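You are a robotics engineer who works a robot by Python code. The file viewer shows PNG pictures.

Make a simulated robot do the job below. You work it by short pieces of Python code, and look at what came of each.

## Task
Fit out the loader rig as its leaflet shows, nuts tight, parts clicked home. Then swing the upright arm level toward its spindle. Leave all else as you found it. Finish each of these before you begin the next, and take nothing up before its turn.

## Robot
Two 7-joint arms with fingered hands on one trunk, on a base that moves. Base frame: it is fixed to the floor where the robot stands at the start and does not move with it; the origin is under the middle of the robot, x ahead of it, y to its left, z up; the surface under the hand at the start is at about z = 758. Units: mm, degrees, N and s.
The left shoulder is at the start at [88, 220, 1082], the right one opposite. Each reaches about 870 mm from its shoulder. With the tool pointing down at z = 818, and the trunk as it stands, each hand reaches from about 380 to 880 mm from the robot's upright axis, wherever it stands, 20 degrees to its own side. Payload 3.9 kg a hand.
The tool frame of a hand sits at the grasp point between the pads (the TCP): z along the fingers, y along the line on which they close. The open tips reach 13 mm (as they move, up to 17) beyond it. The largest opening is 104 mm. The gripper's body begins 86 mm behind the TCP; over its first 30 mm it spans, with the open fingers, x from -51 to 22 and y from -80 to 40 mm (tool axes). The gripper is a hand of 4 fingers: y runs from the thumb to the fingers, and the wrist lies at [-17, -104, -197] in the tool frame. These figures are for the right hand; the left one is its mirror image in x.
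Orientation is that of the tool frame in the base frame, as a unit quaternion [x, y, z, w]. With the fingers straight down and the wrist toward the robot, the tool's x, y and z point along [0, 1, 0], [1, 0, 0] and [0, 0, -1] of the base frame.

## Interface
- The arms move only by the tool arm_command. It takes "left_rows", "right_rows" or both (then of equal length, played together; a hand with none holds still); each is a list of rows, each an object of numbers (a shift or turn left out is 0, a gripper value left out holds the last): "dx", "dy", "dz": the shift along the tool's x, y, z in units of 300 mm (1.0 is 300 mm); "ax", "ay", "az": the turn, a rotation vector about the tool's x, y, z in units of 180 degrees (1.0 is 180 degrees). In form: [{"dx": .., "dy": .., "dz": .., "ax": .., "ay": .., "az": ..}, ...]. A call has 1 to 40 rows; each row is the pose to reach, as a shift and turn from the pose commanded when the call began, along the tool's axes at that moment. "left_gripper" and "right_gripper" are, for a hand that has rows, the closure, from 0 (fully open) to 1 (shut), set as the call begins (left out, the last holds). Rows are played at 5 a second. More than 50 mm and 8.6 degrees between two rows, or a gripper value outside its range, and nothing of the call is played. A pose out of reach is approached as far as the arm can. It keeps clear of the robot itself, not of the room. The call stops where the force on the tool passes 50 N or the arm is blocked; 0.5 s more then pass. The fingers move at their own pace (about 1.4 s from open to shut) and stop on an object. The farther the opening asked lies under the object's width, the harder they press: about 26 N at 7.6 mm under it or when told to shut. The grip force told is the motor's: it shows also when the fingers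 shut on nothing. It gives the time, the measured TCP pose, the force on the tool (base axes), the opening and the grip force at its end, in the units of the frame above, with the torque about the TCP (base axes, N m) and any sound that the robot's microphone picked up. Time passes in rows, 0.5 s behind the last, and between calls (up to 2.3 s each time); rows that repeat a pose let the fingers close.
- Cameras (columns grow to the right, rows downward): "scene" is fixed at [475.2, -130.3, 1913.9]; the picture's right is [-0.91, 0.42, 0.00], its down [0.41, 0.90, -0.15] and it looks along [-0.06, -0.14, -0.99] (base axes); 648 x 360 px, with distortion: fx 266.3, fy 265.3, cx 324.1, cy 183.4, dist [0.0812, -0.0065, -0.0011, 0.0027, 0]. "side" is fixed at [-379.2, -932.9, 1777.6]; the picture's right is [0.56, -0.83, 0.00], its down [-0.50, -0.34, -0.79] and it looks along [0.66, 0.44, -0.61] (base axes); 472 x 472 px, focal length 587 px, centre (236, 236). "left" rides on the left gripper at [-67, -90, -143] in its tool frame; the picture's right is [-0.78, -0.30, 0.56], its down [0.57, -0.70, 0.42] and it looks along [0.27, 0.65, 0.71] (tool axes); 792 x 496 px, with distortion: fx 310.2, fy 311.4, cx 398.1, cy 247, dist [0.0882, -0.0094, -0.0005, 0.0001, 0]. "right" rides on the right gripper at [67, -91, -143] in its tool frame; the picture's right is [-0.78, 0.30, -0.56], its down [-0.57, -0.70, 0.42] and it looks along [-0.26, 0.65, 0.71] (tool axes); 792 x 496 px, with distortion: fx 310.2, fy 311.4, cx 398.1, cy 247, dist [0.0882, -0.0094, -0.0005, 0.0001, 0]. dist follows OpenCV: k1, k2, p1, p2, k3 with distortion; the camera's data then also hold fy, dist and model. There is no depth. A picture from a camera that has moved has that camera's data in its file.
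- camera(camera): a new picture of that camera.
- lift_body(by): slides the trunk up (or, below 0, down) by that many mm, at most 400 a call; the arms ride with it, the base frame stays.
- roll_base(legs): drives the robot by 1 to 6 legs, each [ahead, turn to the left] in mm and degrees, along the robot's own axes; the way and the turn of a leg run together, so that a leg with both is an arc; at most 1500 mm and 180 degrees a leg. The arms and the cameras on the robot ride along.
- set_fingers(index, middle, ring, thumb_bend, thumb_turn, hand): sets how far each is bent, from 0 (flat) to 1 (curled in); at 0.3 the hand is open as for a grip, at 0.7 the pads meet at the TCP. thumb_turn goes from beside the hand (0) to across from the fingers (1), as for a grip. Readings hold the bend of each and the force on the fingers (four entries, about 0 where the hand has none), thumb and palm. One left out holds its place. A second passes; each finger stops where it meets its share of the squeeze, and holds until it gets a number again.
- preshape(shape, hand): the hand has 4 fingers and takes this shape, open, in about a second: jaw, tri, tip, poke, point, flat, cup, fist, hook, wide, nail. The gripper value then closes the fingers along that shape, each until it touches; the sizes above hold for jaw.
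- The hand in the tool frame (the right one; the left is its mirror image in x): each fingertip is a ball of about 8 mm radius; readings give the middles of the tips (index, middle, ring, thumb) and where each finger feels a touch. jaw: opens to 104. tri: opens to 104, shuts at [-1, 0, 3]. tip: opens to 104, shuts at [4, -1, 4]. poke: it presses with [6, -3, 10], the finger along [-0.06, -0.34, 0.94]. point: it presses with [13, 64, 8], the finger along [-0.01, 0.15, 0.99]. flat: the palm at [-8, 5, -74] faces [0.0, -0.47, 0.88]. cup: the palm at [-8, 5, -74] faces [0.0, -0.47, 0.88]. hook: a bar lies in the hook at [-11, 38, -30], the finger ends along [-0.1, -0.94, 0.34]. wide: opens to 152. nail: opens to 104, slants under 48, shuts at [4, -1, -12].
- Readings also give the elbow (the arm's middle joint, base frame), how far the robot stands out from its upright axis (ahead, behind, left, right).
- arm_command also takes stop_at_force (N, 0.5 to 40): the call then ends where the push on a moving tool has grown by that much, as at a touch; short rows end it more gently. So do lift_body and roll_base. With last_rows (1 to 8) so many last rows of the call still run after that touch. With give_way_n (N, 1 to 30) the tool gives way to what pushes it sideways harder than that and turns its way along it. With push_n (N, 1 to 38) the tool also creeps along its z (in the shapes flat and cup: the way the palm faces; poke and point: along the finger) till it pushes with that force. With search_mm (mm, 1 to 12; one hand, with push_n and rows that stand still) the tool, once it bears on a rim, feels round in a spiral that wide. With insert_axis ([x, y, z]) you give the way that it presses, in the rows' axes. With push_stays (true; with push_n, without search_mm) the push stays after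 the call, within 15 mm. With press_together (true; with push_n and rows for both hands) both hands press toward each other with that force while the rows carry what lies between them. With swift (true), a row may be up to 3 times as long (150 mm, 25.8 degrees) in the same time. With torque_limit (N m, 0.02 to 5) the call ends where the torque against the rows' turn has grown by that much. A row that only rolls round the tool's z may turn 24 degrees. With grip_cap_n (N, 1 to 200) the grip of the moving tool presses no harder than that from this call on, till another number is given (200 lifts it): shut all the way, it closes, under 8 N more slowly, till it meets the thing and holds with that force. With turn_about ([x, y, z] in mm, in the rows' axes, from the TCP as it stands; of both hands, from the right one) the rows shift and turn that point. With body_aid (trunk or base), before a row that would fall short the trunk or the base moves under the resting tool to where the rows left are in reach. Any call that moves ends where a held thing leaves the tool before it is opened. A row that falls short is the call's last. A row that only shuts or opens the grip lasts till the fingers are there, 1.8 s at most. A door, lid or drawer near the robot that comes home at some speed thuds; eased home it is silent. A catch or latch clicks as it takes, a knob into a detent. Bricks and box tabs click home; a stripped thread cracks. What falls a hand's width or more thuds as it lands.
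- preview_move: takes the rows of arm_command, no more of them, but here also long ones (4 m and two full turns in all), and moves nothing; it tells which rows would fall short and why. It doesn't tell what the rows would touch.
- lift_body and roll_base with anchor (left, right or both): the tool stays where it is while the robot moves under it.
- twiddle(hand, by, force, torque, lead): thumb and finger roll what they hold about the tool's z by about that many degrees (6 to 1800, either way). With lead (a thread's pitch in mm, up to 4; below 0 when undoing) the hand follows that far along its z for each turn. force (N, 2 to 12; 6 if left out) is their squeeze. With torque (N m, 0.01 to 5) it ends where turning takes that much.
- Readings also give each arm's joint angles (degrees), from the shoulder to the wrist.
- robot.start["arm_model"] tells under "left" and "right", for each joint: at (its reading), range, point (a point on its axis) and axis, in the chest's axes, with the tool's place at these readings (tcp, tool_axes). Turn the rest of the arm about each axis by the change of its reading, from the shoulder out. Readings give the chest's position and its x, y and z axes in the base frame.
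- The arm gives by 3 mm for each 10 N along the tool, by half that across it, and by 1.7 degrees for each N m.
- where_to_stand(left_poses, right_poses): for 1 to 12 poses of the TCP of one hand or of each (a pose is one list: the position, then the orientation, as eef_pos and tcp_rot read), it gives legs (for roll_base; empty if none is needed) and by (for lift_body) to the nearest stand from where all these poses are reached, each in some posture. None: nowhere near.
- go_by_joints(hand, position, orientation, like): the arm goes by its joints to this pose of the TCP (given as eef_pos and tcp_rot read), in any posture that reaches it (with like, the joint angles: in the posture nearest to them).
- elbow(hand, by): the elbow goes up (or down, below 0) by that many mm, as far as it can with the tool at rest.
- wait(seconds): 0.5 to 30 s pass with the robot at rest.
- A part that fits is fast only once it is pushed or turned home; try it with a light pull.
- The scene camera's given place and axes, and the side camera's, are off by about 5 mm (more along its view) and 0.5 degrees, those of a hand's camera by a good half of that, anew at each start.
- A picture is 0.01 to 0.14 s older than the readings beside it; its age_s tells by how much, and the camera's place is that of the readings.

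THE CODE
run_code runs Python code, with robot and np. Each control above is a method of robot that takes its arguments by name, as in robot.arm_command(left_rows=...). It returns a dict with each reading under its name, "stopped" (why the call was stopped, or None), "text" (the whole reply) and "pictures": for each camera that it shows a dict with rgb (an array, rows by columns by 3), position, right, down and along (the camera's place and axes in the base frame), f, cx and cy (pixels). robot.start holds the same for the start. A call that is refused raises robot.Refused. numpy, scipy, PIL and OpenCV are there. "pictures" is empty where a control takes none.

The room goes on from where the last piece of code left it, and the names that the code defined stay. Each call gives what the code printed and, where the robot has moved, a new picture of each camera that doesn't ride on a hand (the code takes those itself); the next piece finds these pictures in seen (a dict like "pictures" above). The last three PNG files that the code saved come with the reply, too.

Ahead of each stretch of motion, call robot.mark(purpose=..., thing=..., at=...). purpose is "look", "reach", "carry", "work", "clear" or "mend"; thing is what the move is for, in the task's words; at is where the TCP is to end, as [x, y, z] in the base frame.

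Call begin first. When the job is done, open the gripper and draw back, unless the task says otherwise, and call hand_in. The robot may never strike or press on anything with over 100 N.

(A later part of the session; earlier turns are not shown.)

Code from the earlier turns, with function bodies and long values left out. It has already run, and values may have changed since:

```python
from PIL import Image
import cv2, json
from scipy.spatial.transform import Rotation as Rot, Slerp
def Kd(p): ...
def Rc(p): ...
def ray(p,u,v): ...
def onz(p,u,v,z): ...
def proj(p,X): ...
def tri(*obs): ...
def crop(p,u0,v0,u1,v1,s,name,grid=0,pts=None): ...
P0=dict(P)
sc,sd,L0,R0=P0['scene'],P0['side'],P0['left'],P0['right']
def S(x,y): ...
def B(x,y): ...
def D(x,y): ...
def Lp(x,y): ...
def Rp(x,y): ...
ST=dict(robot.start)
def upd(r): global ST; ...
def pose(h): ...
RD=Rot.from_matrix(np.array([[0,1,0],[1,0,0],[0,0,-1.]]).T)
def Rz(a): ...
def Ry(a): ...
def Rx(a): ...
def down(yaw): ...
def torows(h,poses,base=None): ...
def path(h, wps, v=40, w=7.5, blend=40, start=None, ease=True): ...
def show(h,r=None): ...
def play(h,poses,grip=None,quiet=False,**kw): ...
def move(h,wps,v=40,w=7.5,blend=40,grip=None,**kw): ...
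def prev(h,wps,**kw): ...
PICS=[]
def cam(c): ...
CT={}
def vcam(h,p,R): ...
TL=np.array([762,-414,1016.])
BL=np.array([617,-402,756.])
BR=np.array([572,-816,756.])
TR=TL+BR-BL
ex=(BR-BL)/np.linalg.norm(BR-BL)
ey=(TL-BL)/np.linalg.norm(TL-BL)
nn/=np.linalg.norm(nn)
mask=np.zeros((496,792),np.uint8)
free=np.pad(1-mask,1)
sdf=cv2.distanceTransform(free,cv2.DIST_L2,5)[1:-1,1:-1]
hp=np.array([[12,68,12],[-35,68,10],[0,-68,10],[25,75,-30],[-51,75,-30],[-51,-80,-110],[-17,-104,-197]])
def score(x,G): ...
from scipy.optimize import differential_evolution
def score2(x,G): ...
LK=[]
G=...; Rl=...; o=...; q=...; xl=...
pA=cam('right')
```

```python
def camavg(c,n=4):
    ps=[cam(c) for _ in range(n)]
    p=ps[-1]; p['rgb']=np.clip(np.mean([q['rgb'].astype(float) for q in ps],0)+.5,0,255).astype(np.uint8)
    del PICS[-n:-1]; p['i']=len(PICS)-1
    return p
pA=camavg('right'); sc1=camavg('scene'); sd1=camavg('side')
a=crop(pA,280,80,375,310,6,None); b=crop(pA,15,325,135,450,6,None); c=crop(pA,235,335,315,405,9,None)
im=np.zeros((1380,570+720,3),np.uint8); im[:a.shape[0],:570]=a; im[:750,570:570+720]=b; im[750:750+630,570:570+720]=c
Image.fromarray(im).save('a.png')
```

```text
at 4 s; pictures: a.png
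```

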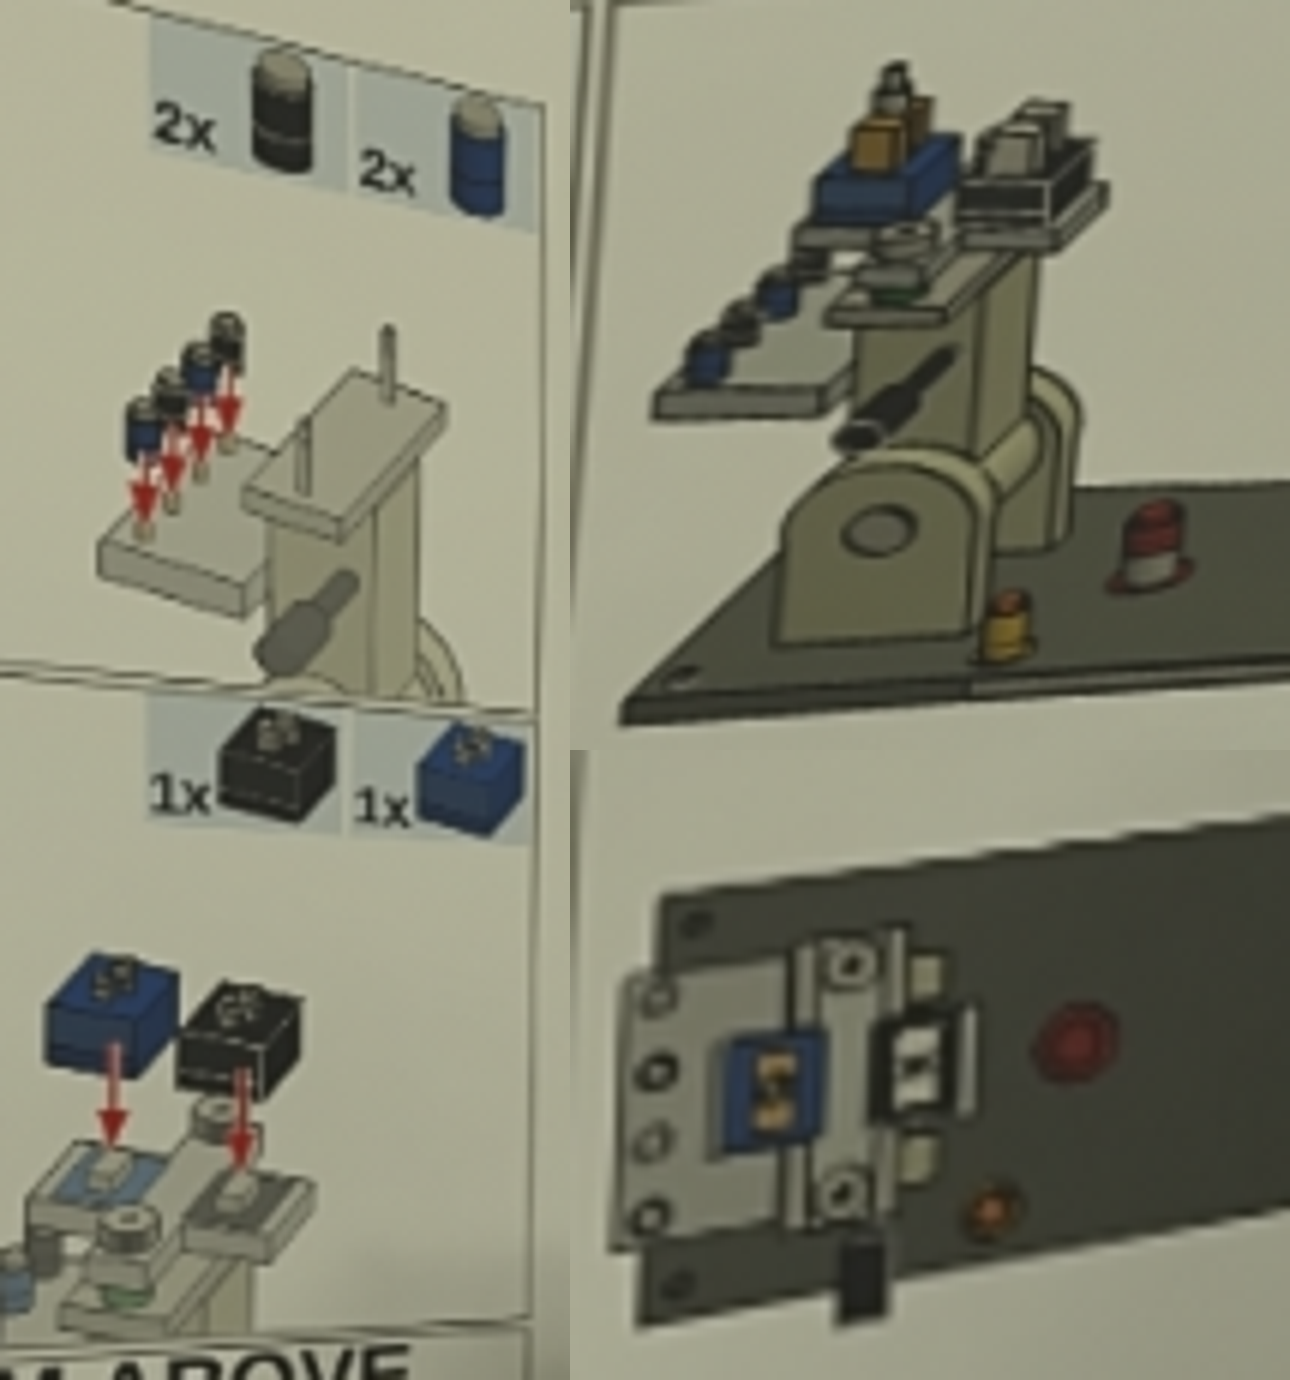

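```python
LK[0]=(LK[0][0]+[0,0,6],LK[0][1])
robot.mark(purpose='look',thing='leaflet',at=LK[0][0].tolist())
r=move('right',[LK[0]],v=45)
pB=camavg('right')
crop(pB,0,0,450,496,3,'a.png')
```

```text
right pos [ 548.4 -622.8  852.5] z [0.534, 0.259, -0.805] yaw -34.0 F [0.1, -0.6, 0.1] w 103.9 gf 0.0 t 5.1
  > right joints allow a turn about the tool's z of: [0.0, -80.0]
at 5 s; pictures: scene, side, a.png
```

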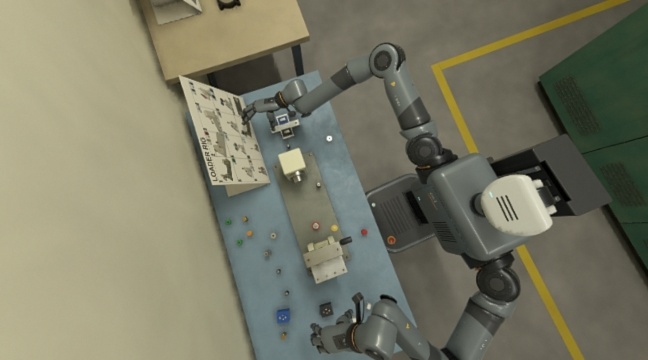

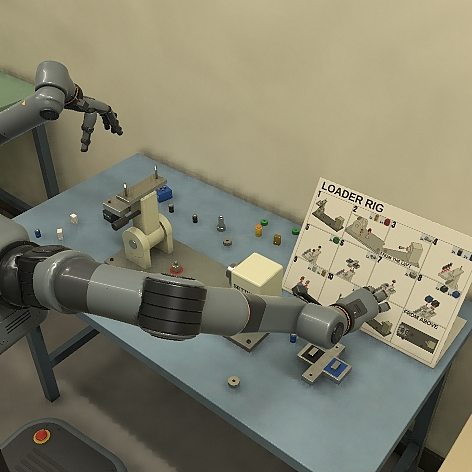

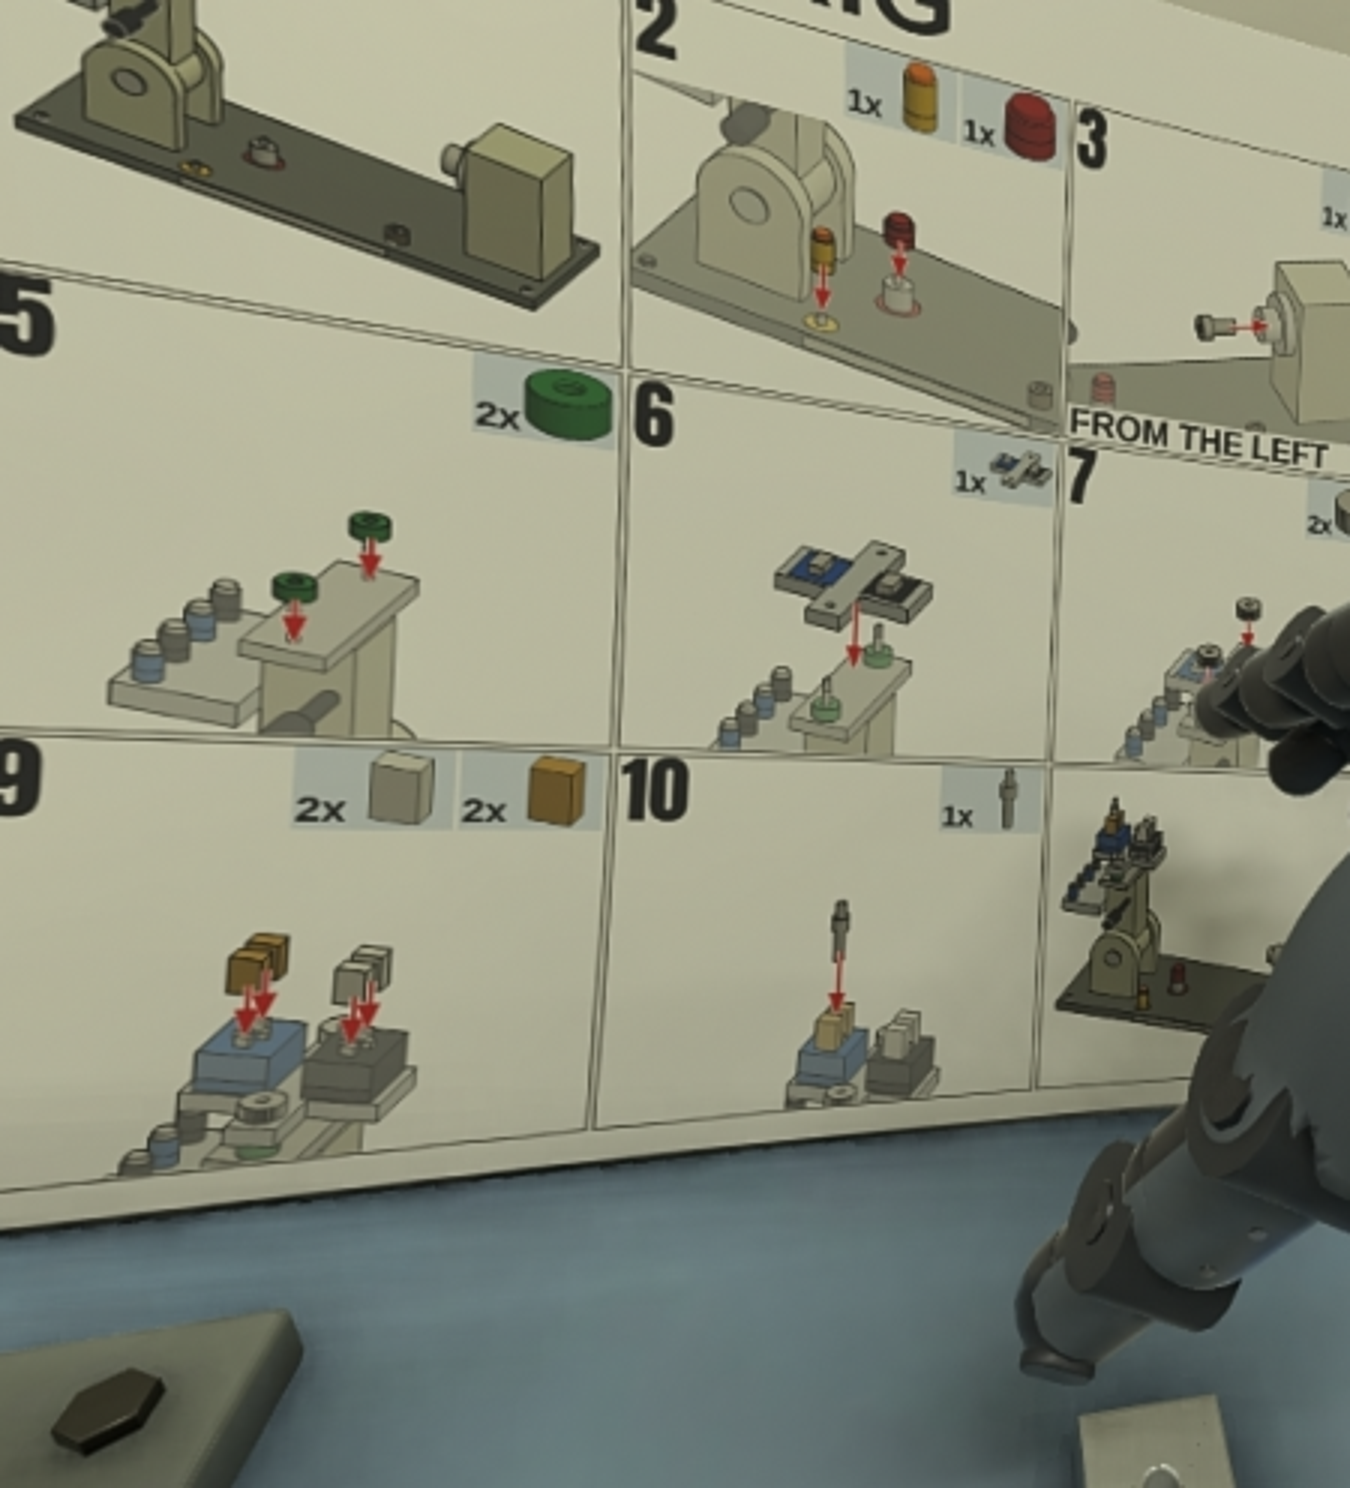

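```python
sc2=camavg('scene',8); sd2=camavg('side',8)
a=crop(pB,50,245,205,385,5,None); b=crop(pB,250,250,350,375,5,None)
im=np.zeros((700,775+500,3),np.uint8); im[:,:775]=a; im[:625,775:]=b
Image.fromarray(im).save('a.png')
crop(sd2,20,160,300,300,5,'b.png',20)
crop(sc2,215,135,385,350,6,'c.png',20)
```

```text
at 5 s; pictures: a.png, b.png, c.png
```

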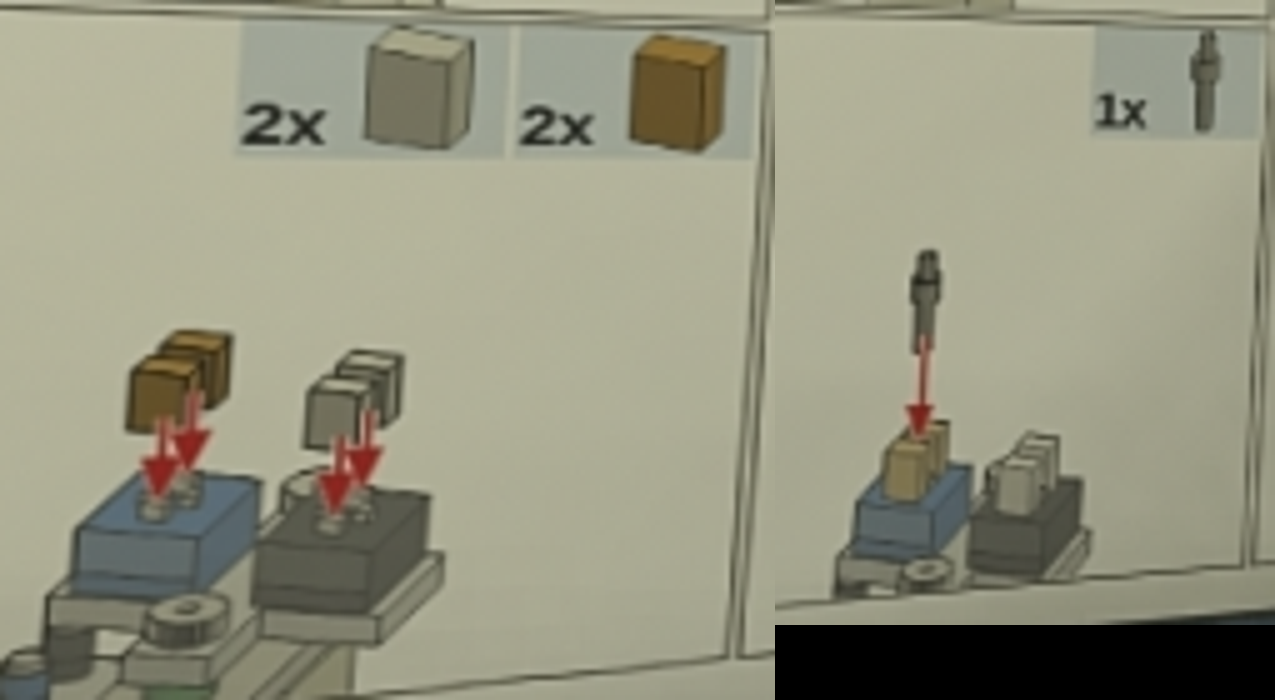

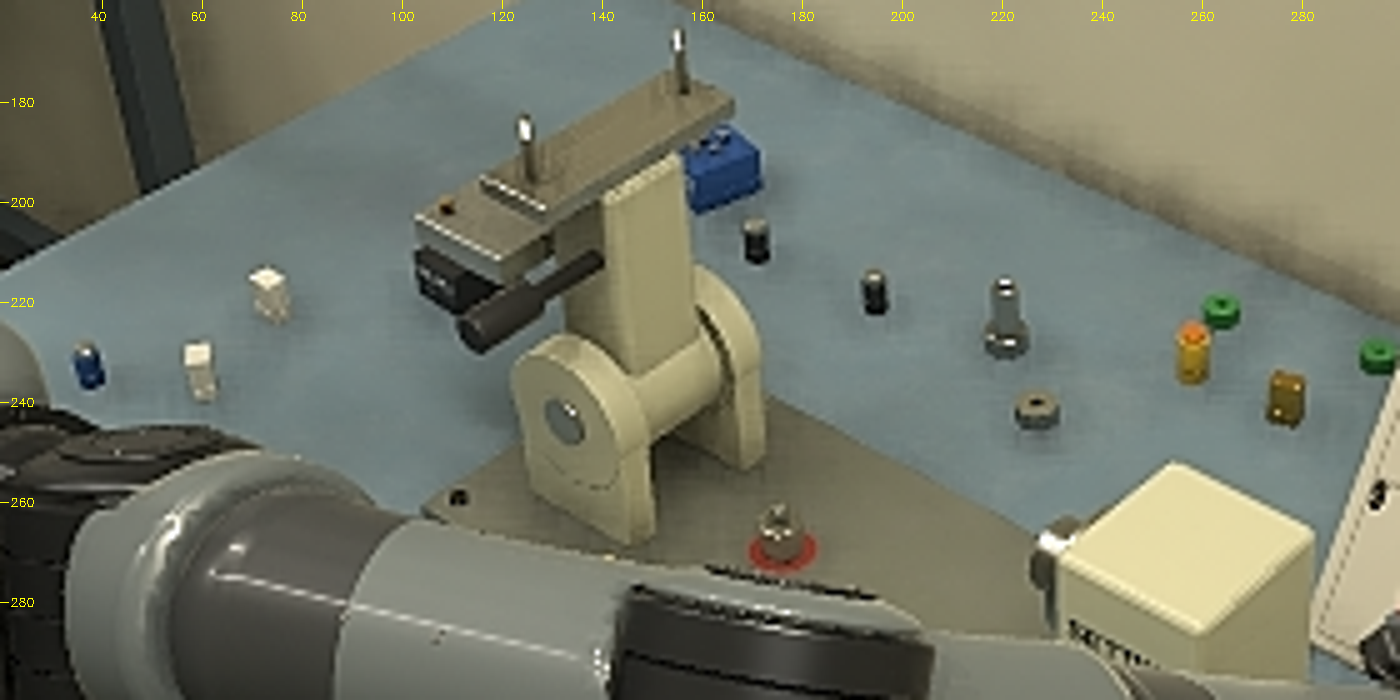

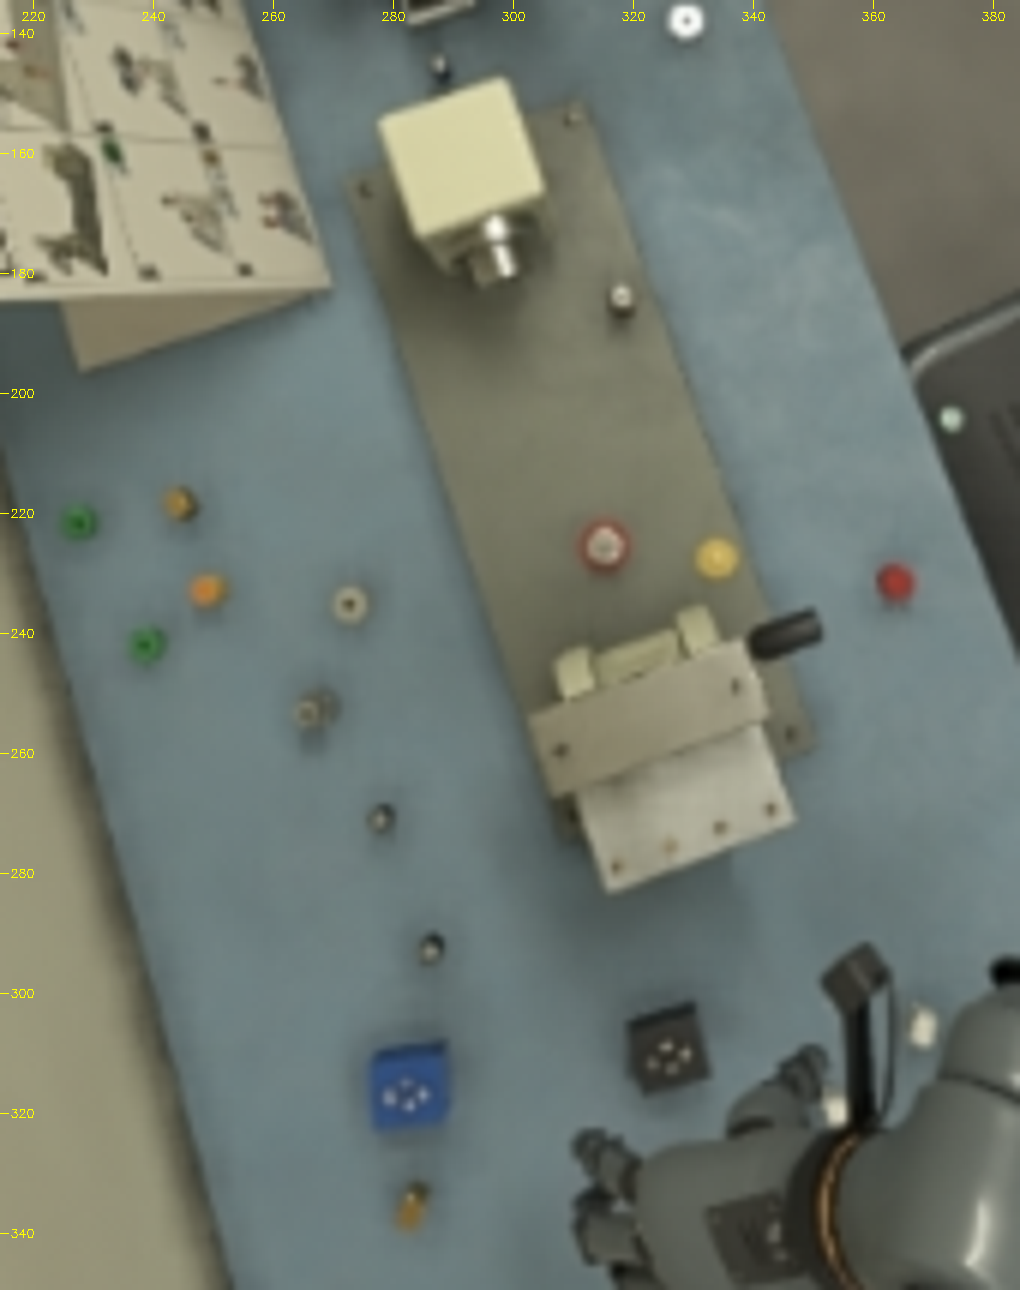

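```python
np.set_printoptions(precision=2,suppress=True,linewidth=160)
for p in [P0['right'],pA,pB]:
    t,R=p['tcp']; print(R.inv().apply(p['position']-t),np.round(Rc(p)@R.as_matrix(),4).tolist())
for i in range(3):
    p=cam('right'); print(p['position'],p['along'],p['tcp'][0],p['tips'].tolist(),ST['right_joint angles'],ST['chest position'])
p=cam('left');t,R=p['tcp']; print(R.inv().apply(p['position']-t),t,p['position'])
AM=robot.start['arm_model']
def fk(h,q,links=False):
    m=AM[h]; R=Rot.identity(); t=np.zeros(3); pts=[]
    for a0,a,pt,ax in zip(m['at'],q,m['point'],m['axis']):
        ax=np.array(ax)/np.linalg.norm(ax); Ri=Rot.from_rotvec(ax*np.radians(a-a0)); pt=np.array(pt)
        pts.append(t+R.apply(pt))
        t=t+R.apply(pt-Ri.apply(pt)); R=R*Ri
    p=t+R.apply(m['tcp']); Rt=R*Rot.from_matrix(np.array(m['tool_axes']).T)
    return (p,Rt,np.array(pts)) if links else (p,Rt)
p,R=fk('right',ST['right_joint angles']); print(p+ST['chest position'],R.as_quat(),pose('right')[0],ST['right_tcp_rot'])
def S2(x,y): return (sc2,215+x/6-.5,135+y/6-.5)
def D2(x,y): return (sd2,20+x/5-.5,160+y/5-.5)
print('redpin',tri(S2(605,546),D2(779,508),Rp(337,757)))
print('bush top',tri(S2(308,713),D2(1005,284),Rp(550,458),Lp(1288,277)))
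print('w1',tri(S2(924,1030),D2(198,350)))
print('w2',tri(S2(833,1112),D2(267,275),Lp(923,934)))
print('blue cap',onz(*D2(86,349),777))
print('handle end',tri(S2(818,624),D2(472,337)))
print('shaft',tri(S2(621,297),D(609,886)))
print('gold2',tri(S2(178,503),D2(1287,378),Rp(728,553)))
print('spindle top',[onz(*S2(*a),912) for a in [(379,123),(502,77),(545,195),(424,239)]])
print('nose',onz(*S2(497,280),865))
print('base',[onz(*S2(*a),768) for a in [(345,176),(583,98),(815,746),(563,842)]])
print('top plate',[onz(*S2(*a),992) for a in [(530,715),(746,638),(770,716),(554,797)]])
print('top plate corner',tri(S2(746,638),D2(546,211)),tri(S2(530,715),D2(734,98),Rp(338,410)))
print('shelf corner',tri(S2(796,820),D2(416,216),Lp(1455,927)),tri(S2(609,892),Lp(1153,541)))
```

```text
[  67.67  -90.39 -143.02] [[-0.7774, 0.2971, -0.5545], [-0.5712, -0.7023, 0.4248], [-0.2632, 0.6469, 0.7157]]
[  67.06  -91.52 -141.68] [[-0.7765, 0.2963, -0.5562], [-0.5721, -0.7014, 0.425], [-0.2641, 0.6483, 0.7141]]
[  64.94  -90.74 -142.12] [[-0.7761, 0.2946, -0.5577], [-0.5719, -0.7013, 0.4255], [-0.2658, 0.6492, 0.7127]]
[ 423.6 -559.3  966.7] [ 0.8  -0.37 -0.48] [ 548.4 -622.8  852.5] [[11.2, 59.1, 2.4], [-10.9, 59.7, 4.3], [-35.3, 60.3, -0.1], [-0.3, -60.4, 0.9]] [69.1, 111.1, -107.9, 97.3, 98.7, 12.3, 40.4] [1.1, 0.3, 1074.2]
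[ 423.6 -559.3  966.7] [ 0.8  -0.37 -0.48] [ 548.4 -622.8  852.5] [[11.2, 59.1, 2.4], [-10.9, 59.7, 4.3], [-35.3, 60.3, -0.1], [-0.3, -60.4, 0.9]] [69.1, 111.1, -107.9, 97.3, 98.7, 12.3, 40.4] [1.1, 0.3, 1074.2]
[ 423.6 -559.3  966.7] [ 0.8  -0.37 -0.48] [ 548.4 -622.8  852.5] [[11.2, 59.1, 2.4], [-10.9, 59.7, 4.3], [-35.3, 60.3, -0.1], [-0.3, -60.4, 0.9]] [69.1, 111.1, -107.9, 97.3, 98.7, 12.3, 40.4] [1.1, 0.3, 1074.2]
[ -68.5   -90.9  -141.33] [ 573.9  139.8 1041.9] [ 482.8   71.1 1183. ]
[ 549.47 -622.24  853.31] [0.82 0.49 0.31 0.03] [ 548.4 -622.8  852.5] [0.816, 0.487, 0.311, 0.027]
redpin (array([ 508.48, -143.67,  794.46]), [1.4, 0.6, 1.7])
bush top (array([ 737.51, -126.44,  794.84]), [0.5, 1.2, 3.5, 2.0])
w1 (array([449.37, 231.31, 777.91]), [0.2, 0.2])
w2 (array([524.75, 253.46, 777.3 ]), [2.7, 1.3, 1.6])
blue cap [415.06 286.19 777.  ]
handle end (array([407.88, -45.  , 926.9 ]), [0.3, 0.3])
shaft (array([ 427.54, -293.6 ,  816.17]), [0.1, 0.1])
gold2 (array([ 768.02, -296.46,  778.12]), [0.7, 3.0, 3.6])
spindle top [array([ 525.75, -448.16,  912.  ]), array([ 441.41, -443.1 ,  912.  ]), array([ 448.28, -360.13,  912.  ]), array([ 530.07, -366.23,  912.  ])]
nose [ 499.78 -331.46  865.  ]
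base [array([ 571.49, -467.48,  768.  ]), array([ 388.77, -448.33,  768.  ]), array([435.27,  41.59, 768.  ]), array([619.26,  26.32, 768.  ])]
top plate [array([580.13, -73.47, 992.  ]), array([452.65, -60.77, 992.  ]), array([458.79, -16.89, 992.  ]), array([585.91, -27.92, 992.  ])]
top plate corner (array([452.51, -60.1 , 981.5 ]), [0.2, 0.2]) (array([580.94, -73.46, 983.76]), [0.5, 0.9, 1.3])
shelf corner (array([468.87,  51.17, 927.22]), [0.7, 0.6, 0.1]) (array([586.09,  40.89, 929.23]), [0.1, 0.1])
at 5 s; pictures: none, as the robot has not moved
```

```python
from scipy.optimize import least_squares
from scipy.sparse import lil_matrix
CORR={c:np.zeros(6) for c in('scene','side','left','right')}   # shift (mm) and turn (deg) in camera axes
def cc(p,corr=None):
    k=CORR[p['name']] if corr is None else corr
    q=dict(p); M=Rc(p); U,_,Vt=np.linalg.svd(M); M=U@Vt
    q['position']=np.array(p['position'])+M.T@k[:3]
    q['right'],q['down'],q['along']=Rot.from_rotvec(np.radians(k[3:])).as_matrix().T@M
    return q
P0['scene']['name']='scene';P0['side']['name']='side'
def fproj(p,X):
    Xc=(np.atleast_2d(X)-p['position'])@Rc(p).T; x=Xc[:,0]/Xc[:,2];y=Xc[:,1]/Xc[:,2];r2=x*x+y*y
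    k1,k2,p1,p2,k3=p.get('dist',np.zeros(5)); d=1+k1*r2+k2*r2*r2
    return np.stack([p['f']*(x*d+2*p1*x*y+p2*(r2+2*x*x))+p['cx'],p.get('fy',p['f'])*(y*d+p1*(r2+2*y*y)+2*p2*x*y)+p['cy']],1)
def rect(p,o,e1,e2,w,h,s):
    a,b=np.meshgrid(np.arange(int(w*s))/s,np.arange(int(h*s))/s)
    X=o+a[...,None]*e1+b[...,None]*e2; Xf=X.reshape(-1,3)
    Xc=(Xf-p['position'])@Rc(p).T
    uv=fproj(p,Xf); uv[(Xc[:,2]<=1)|(np.hypot(Xc[:,0],Xc[:,1])>1.7*Xc[:,2])]=-10
    uv=uv.reshape(*a.shape,2).astype(np.float32)
    return cv2.remap(p['rgb'],uv[...,0],uv[...,1],cv2.INTER_CUBIC),uv
ims=[rect(p,TL,ex,-ey,420,305,2) for p in(pA,pB,R0,sd)]
Image.fromarray(np.vstack([np.hstack([ims[0][0],ims[1][0]]),np.hstack([ims[2][0],ims[3][0]])])).resize((1260,915)).save('a.png')
```

```text
at 5 s; pictures: a.png
```

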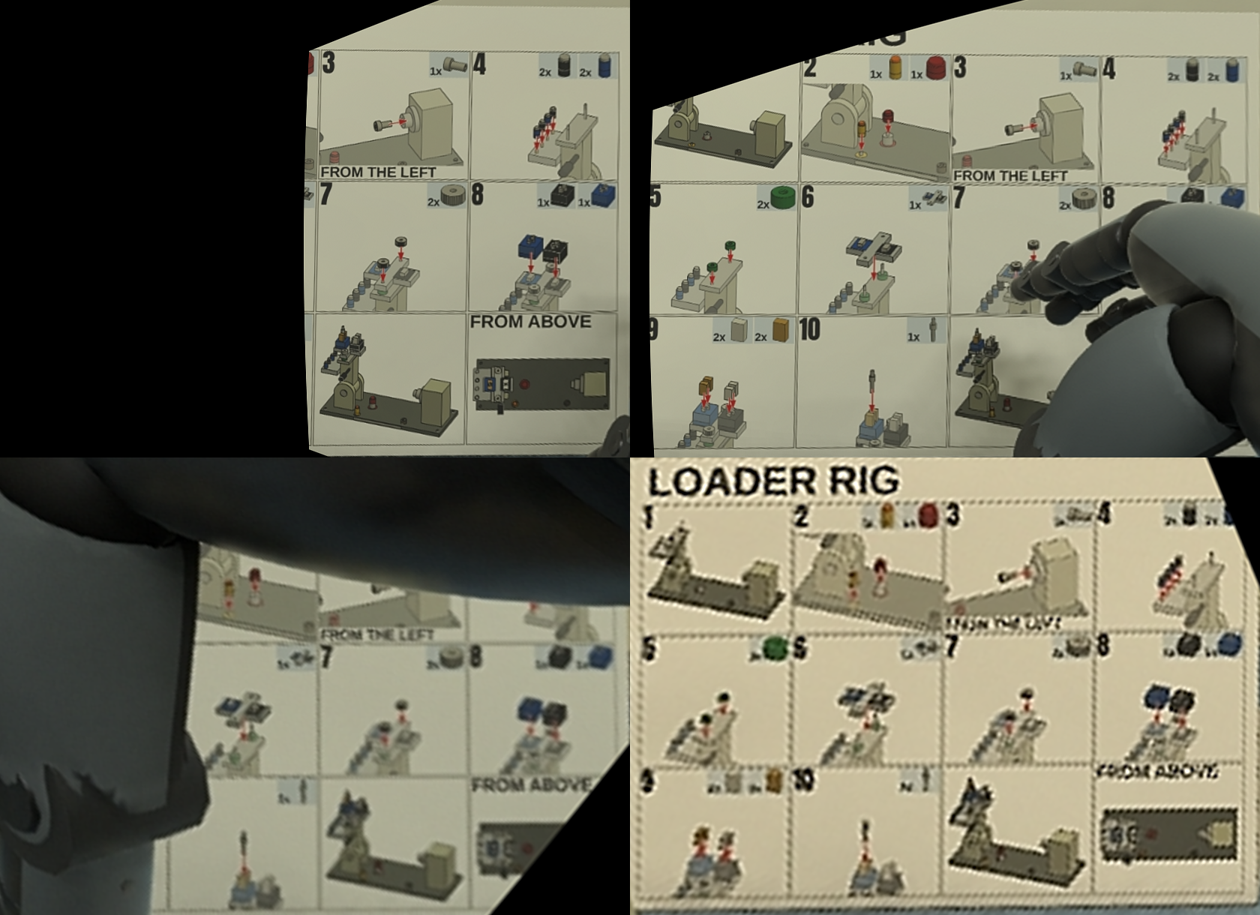

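```python
OBS=[]   # (picture,name,u,v,sigma)
def ob(name,*items,s=0.5):
    for p,u,v in items: OBS.append((p,name,float(u),float(v),s))
rs=ims+[rect(sc2,TL,ex,-ey,420,305,2)]; pp=[pA,pB,R0,sd,sc2]
gs=[cv2.GaussianBlur(cv2.cvtColor(i[0],cv2.COLOR_RGB2GRAY).astype(np.float32),(0,0),1.5) for i in rs]
def match(i,j,x,y,h=28,sr=16,bl=0):
    g=gs[i] if not bl else cv2.GaussianBlur(gs[i],(0,0),bl)
    if min(x,y)-h-sr<0 or x+h+sr>=840 or y+h+sr>=610: return
    m=cv2.matchTemplate(gs[j][y-h-sr:y+h+sr+1,x-h-sr:x+h+sr+1],g[y-h:y+h+1,x-h:x+h+1],cv2.TM_CCOEFF_NORMED)
    _,mx,_,(a,b)=cv2.minMaxLoc(m)
    if mx<0.85 or a in(0,2*sr) or b in(0,2*sr): return
    dx=.5*(m[b,a-1]-m[b,a+1])/(m[b,a-1]-2*m[b,a]+m[b,a+1]);dy=.5*(m[b-1,a]-m[b+1,a])/(m[b-1,a]-2*m[b,a]+m[b+1,a])
    return x+a-sr+dx,y+b-sr+dy
def touv(j,x,y): return cv2.getRectSubPix(rs[j][1][...,0].copy(),(1,1),(float(x),float(y)))[0,0],cv2.getRectSubPix(rs[j][1][...,1].copy(),(1,1),(float(x),float(y)))[0,0]
fe=[(0,455,65),(0,385,125),(0,430,100),(0,565,65),(0,545,125),(0,585,125),(0,450,195),(0,480,190),(0,390,255),(0,545,250),(0,565,195),(0,600,195),(0,348,345),(0,435,400),(0,345,400),(0,490,385),(0,595,385),(0,490,322),(0,570,322),(0,350,172),(0,410,172),
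    (1,55,128),(1,140,130),(1,232,130),(1,260,125),(1,265,68),(1,303,68),(1,150,198),(1,90,255),(1,240,248),(1,300,198),(1,90,392),(1,130,332),(1,180,325),(1,242,385),(1,255,420),(1,300,330),(1,178,198)]
for n,(i,x,y) in enumerate(fe):
    x=int(x/.75);y=int(y/.75); L=[(pp[i],*touv(i,x,y),.25)]
    for j in range(5):
        if j==i or (i==1 and j==0): continue
        m=match(i,j,x,y,bl=[0,0,2,2.5,5][j])
        if m: L.append((pp[j],*touv(j,*m),[.25,.25,.25,.35,.5][j]))
    for p,u,v,s in L: ob('lf%d'%n,(p,u,v),s=s)
    print(n,len(L),end='; ')
ob('nut1',S(762,398),D(702,1143))
ob('nut2',S2(350,604),D2(1036,402),Rp(569,557))
ob('green1',S2(146,645),D2(1222,302),Rp(678,466),Lp(1321,150))
ob('green2',S2(78,522),D(887,689),Rp(763,516),Lp(1482,17))
ob('yellow',S2(206,591),D2(1193,332),Rp(676,509),Lp(1438,131))
ob('blk1',S2(380,820),D2(875,275),Rp(430,412),Lp(1164,399))
ob('blk2',S2(431,952),D2(756,224),Rp(303,328),Lp(1035,477))
ob('bush',S2(308,713),D2(1005,284),Rp(550,458),Lp(1288,277))
ob('redpin',S2(605,546),D2(779,508),Rp(337,757))
ob('tpc',S2(530,715),D2(734,98),Rp(338,410),s=.7)
ob('shc',S2(796,820),D2(416,216),Lp(1455,927),s=.7)
ob('w2',S2(833,1112),D2(267,275),Lp(923,934),s=.8)
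for i,(a,b) in enumerate([((616,867),(1207,540)),((670,847),(1276,622)),((720,828),(1365,727)),((771,809),(1482,862))]): ob('pin%d'%i,S2(*a),Lp(*b))
ob('pin3',D2(447,202))
PT={}; EXTRA=[]
def ba(verbose=True,posenoise=0.3):
    from collections import Counter
    cnt=Counter(o[1] for o in OBS); names=[n for n in cnt if cnt[n]>=2]; ni={n:i for i,n in enumerate(names)}
    ob_=[o for o in OBS if o[1] in ni]; cams=list(CORR); pics=[]
    for o in ob_:
        if not any(o[0] is p for p in pics): pics.append(o[0])
    X0=np.array([tri(*[(cc(o[0]),o[2],o[3]) for o in ob_ if o[1]==n])[0] for n in names])
    grp=[(p,np.array([ni[o[1]] for o in ob_ if o[0] is p]),np.array([o[2:4] for o in ob_ if o[0] is p]),np.array([o[4] for o in ob_ if o[0] is p])) for p in pics]
    def res(x):
        C=x[:24].reshape(4,6); X=x[24:].reshape(-1,3); r=[]
        for p,ii,uv,s in grp: r.append(((fproj(cc(p,C[cams.index(p['name'])]),X[ii])-uv)/s[:,None]).ravel())
        r.append((C/np.array([[4,4,7,.4,.4,.4]]*2+[[2,2,3,.25,.25,.25]]*2)).ravel())
        for f in EXTRA: r.append(np.atleast_1d(f(dict(zip(cams,C)),dict(zip(names,X)))))
        return np.concatenate(r)
    o=least_squares(res,np.r_[np.concatenate([CORR[c] for c in cams]),X0.ravel()],loss='soft_l1',f_scale=1.5)
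    sg=np.sqrt(np.diag(np.linalg.inv(o.jac.T@o.jac)))
    for i,c in enumerate(cams):
        CORR[c]=o.x[6*i:6*i+6]
        if verbose: print(c,CORR[c],'+-',sg[6*i:6*i+6])
    for n in names: PT[n]=o.x[24+3*ni[n]:27+3*ni[n]]
    if verbose: print('rms px',[(p['name'][:2],round(float(np.sqrt(((fproj(cc(p),o.x[24:].reshape(-1,3)[ii])-uv)**2).mean())),2)) for p,ii,uv,s in grp])
ba()
print({k:v for k,v in PT.items() if not k.startswith('lf')})
```

```text
0 3; 1 4; 2 4; 3 3; 4 3; 5 3; 6 5; 7 5; 8 4; 9 4; 10 4; 11 1; 12 5; 13 3; 14 5; 15 3; 16 3; 17 4; 18 3; 19 5; 20 5; 21 3; 22 3; 23 4; 24 4; 25 2; 26 2; 27 3; 28 3; 29 4; 30 4; 31 3; 32 3; 33 3; 34 4; 35 4; 36 4; 37 3; scene [ 0.02 -0.65  1.21  0.09 -0.11 -0.24] +- [3.16 2.9  2.07 0.14 0.18 0.11]
side [ 9.12 -0.66  4.83 -0.29 -0.22 -0.07] +- [3.75 3.29 1.52 0.12 0.16 0.09]
left [ 4.77  1.56  7.92 -0.42  0.25 -0.19] +- [2.23 1.9  2.72 0.25 0.22 0.15]
right [-5.05  0.5   6.01  0.24  0.34 -0.64] +- [0.89 1.08 2.24 0.08 0.1  0.05]
rms px [('ri', 0.05), ('ri', 0.07), ('si', 0.1), ('sc', 0.15), ('ri', 0.13), ('sc', 0.12), ('si', 0.21), ('le', 0.15)]
{'nut1': array([ 295.18, -477.69,  756.36]), 'nut2': array([ 691.81, -183.83,  754.58]), 'green1': array([ 832.96, -217.97,  751.77]), 'green2': array([ 844.79, -317.73,  752.08]), 'yellow': array([ 775.59, -234.21,  773.23]), 'blk1': array([727.65, -41.18, 763.87]), 'blk2': array([729.88,  50.67, 763.81]), 'bush': array([ 740.2 , -127.24,  784.45]), 'redpin': array([ 510.75, -146.28,  785.06]), 'tpc': array([583.95, -74.02, 974.87]), 'shc': array([469.6 ,  49.57, 917.92]), 'w2': array([523.34, 253.09, 767.49]), 'pin0': array([575.55,  27.72, 926.13]), 'pin1': array([542.78,  30.86, 928.93]), 'pin2': array([510.82,  33.44, 927.24]), 'pin3': array([478.92,  35.93, 926.55])}
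at 5 s; pictures: none, as the robot has not moved
```

```python
def draw(a,p,X,u0,v0,s,col=(255,0,255),closed=False,th=1):
    uv=(fproj(p,X)-[u0,v0]+.5)*s-.5
    cv2.polylines(a,[np.round(uv*16).astype(np.int32)],closed,col,th,cv2.LINE_AA,4)
def circ(c,r,n=(0,0,1),k=40):
    n=np.array(n,float);n/=np.linalg.norm(n);e=np.cross(n,[0.3,0.5,0.81]);e/=np.linalg.norm(e);f=np.cross(n,e);t=np.linspace(0,2*np.pi,k+1)[:,None]
    return np.array(c)+r*(np.cos(t)*e+np.sin(t)*f)
CTN={'right':(np.array([66.8,-90.8,-142.5]),np.array([[-0.7767,0.296,-0.556],[-0.5717,-0.7017,0.4251],[-0.2644,0.6481,0.7142]]))}
CTN['left']=(CTN['right'][0]*[-1,1,1],np.array([[-0.7767,-0.296,0.556],[0.5717,-0.7017,0.4251],[0.2644,0.6481,0.7142]]))
def tpose(p):
    t,M=CTN[p['name']]; R=Rot.from_matrix(Rc(p).T@M); return np.array(p['position'])-R.apply(t),R
out=[]
pl=camavg('left')
for p,box in[(pB,(320,170,520,480)),(pl,(280,170,480,480))]:
    a=crop(p,*box,3.4,None); t,R=tpose(p)
    for q,col in[(p,(255,255,0)),(cc(p),(255,0,255))]:
        for tip in p['tips']:
            X=t+R.apply(tip); draw(a,q,circ(X,8,X-q['position']),box[0],box[1],3.4,col)
    out.append(np.clip(a.astype(float)**0.7*6,0,255).astype(np.uint8))
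Image.fromarray(np.hstack(out)).save('a.png')
```

```text
at 5 s; pictures: a.png
```

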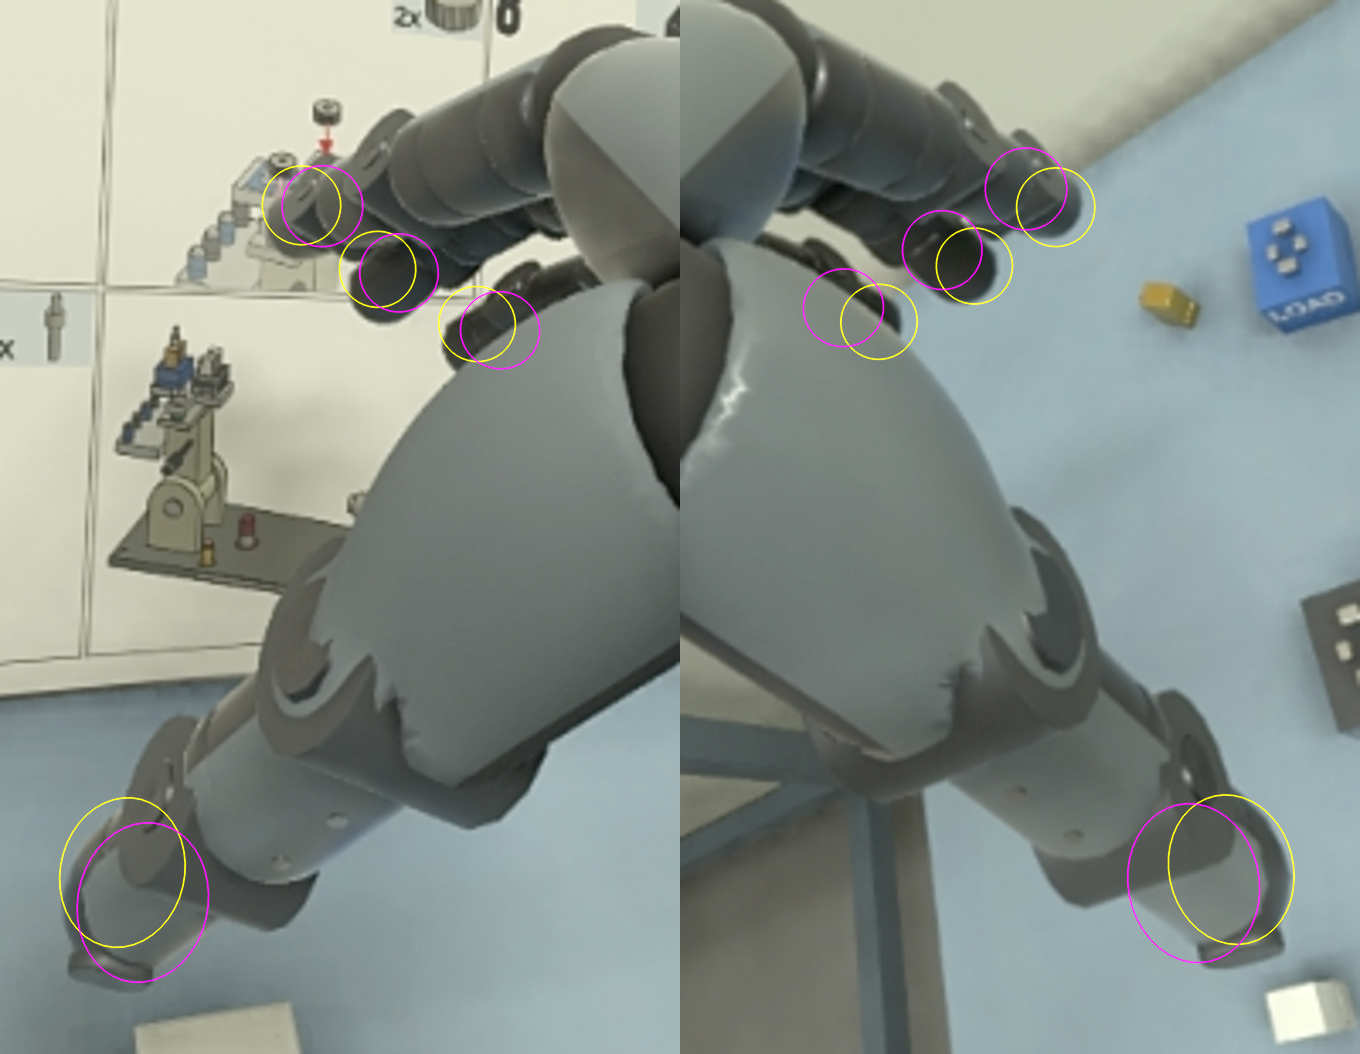

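```python
TIPOBS=[(pB,1,432.1,254.5,1.5),(pB,0,407.7,234.8,2),(pB,3,354.2,432.1,3),(pl,1,364.2,247.4,1.5),(pl,0,388.3,229.2,2),(pl,3,443.6,426,3)]
TIPX=[(p,tpose(p)[0]+tpose(p)[1].apply(p['tips'][i]),np.array([u,v]),s) for p,i,u,v,s in TIPOBS]
def tipres(C,X): return np.concatenate([(fproj(cc(p,C[p['name']]),T)[0]-uv)/s for p,T,uv,s in TIPX])
EXTRA[:]=[tipres]
ba(); print(tipres(CORR,None))
print({k:v for k,v in PT.items() if not k.startswith('lf')})
print(pA['position'],tpose(pA)[0],pA['tcp'][0],tpose(pB)[0],pB['tcp'][0],tpose(R0)[0],R0['tcp'][0])
```

```text
scene [-0.41 -0.93 -2.26  0.06 -0.08 -0.19] +- [3.08 2.9  1.84 0.14 0.17 0.09]
side [10.09 -1.28  3.58 -0.26 -0.26 -0.06] +- [3.79 3.34 1.49 0.12 0.15 0.09]
left [ 0.41 -0.85  4.92 -0.57  0.37 -0.  ] +- [1.06 1.18 1.74 0.23 0.18 0.13]
right [-4.81 -1.77  5.03  0.11  0.4  -0.65] +- [0.6  0.88 1.21 0.07 0.08 0.04]
rms px [('ri', 0.07), ('ri', 0.09), ('si', 0.13), ('sc', 0.19), ('ri', 0.17), ('sc', 0.21), ('si', 0.34), ('le', 0.22)]
[ 2.5  -1.47  2.88 -0.95  2.23  1.73 -0.92 -1.01 -0.53 -0.47 -1.28  0.94]
{'nut1': array([ 295.25, -477.77,  758.15]), 'nut2': array([ 692.18, -183.61,  756.35]), 'green1': array([ 833.11, -217.94,  753.88]), 'green2': array([ 844.55, -317.75,  754.44]), 'yellow': array([ 775.58, -234.17,  775.62]), 'blk1': array([728.67, -40.8 , 765.01]), 'blk2': array([731.6 ,  51.59, 764.06]), 'bush': array([ 740.69, -127.09,  786.41]), 'redpin': array([ 511.33, -145.76,  786.47]), 'tpc': array([584.79, -73.32, 976.4 ]), 'shc': array([469.34,  50.77, 919.49]), 'w2': array([523.54, 256.39, 768.73]), 'pin0': array([576.45,  28.63, 928.69]), 'pin1': array([543.56,  31.73, 930.82]), 'pin2': array([511.22,  34.32, 928.62]), 'pin3': array([478.81,  36.91, 928.2 ])}
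[ 424.3 -708.2 1001.4] [ 541.1  -792.84  890.92] [ 541.  -793.6  891.7] [ 547.97 -624.63  851.47] [ 548.4 -622.8  852.5] [ 541.88 -230.21 1099.77] [ 541.7 -231.3 1099.5]
at 5 s; pictures: none, as the robot has not moved
```

```python
robot.mark(purpose='reach',thing='yellow part (step 2)',at=[775,-234,835])
r=move('right',[((545,-560,985),down(-20)),((600,-320,985),down(-10)),((775,-234,835),down(-5))],v=45,blend=70,grip=0.55)
r=upd(robot.preshape(shape='tri',hand='right')); show('right',r); print(ST['right_fingertips'],ST['right_bend'])
p1=camavg('right'); crop(p1,0,0,792,496,2,'a.png')
```

```text
right pos [ 595.1 -394.5  979.1] z [0.02, 0.057, -0.998] yaw -8.0 F [-0.1, 0.0, -0.3] w 47.1 gf 0.1 t 10.7
STOPPED stopped in row 15 (right hand): the arm was blocked; the commanded pose is now the measured one
  > right hand out of reach, approached as far as the arm can: row 14 (row 14: joint 1, 2 at its end (1 is at the shoulder); short by 6.0 mm and 0.0 degrees)
  > right joints allow a turn about the tool's z of: [0.0, -70.0]
  > stops so far: 1
  > stopped in row 15 (right hand): the arm was blocked; the commanded pose is now the measured one
right pos [ 595.2 -394.4  979.1] z [0.02, 0.057, -0.998] yaw -8.1 F [-0.3, -0.2, -0.2] w 96.3 gf 0.0 t 11.6
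  > stops so far: 1
[[12.0, 58.4, 2.9], [-10.8, 59.8, 4.1], [-30.5, -7.7, -49.3], [-0.1, -58.3, 0.4]] [0.3, 0.31, 0.92, 0.36, 0.98]
at 14 s; pictures: scene, side, a.png
```

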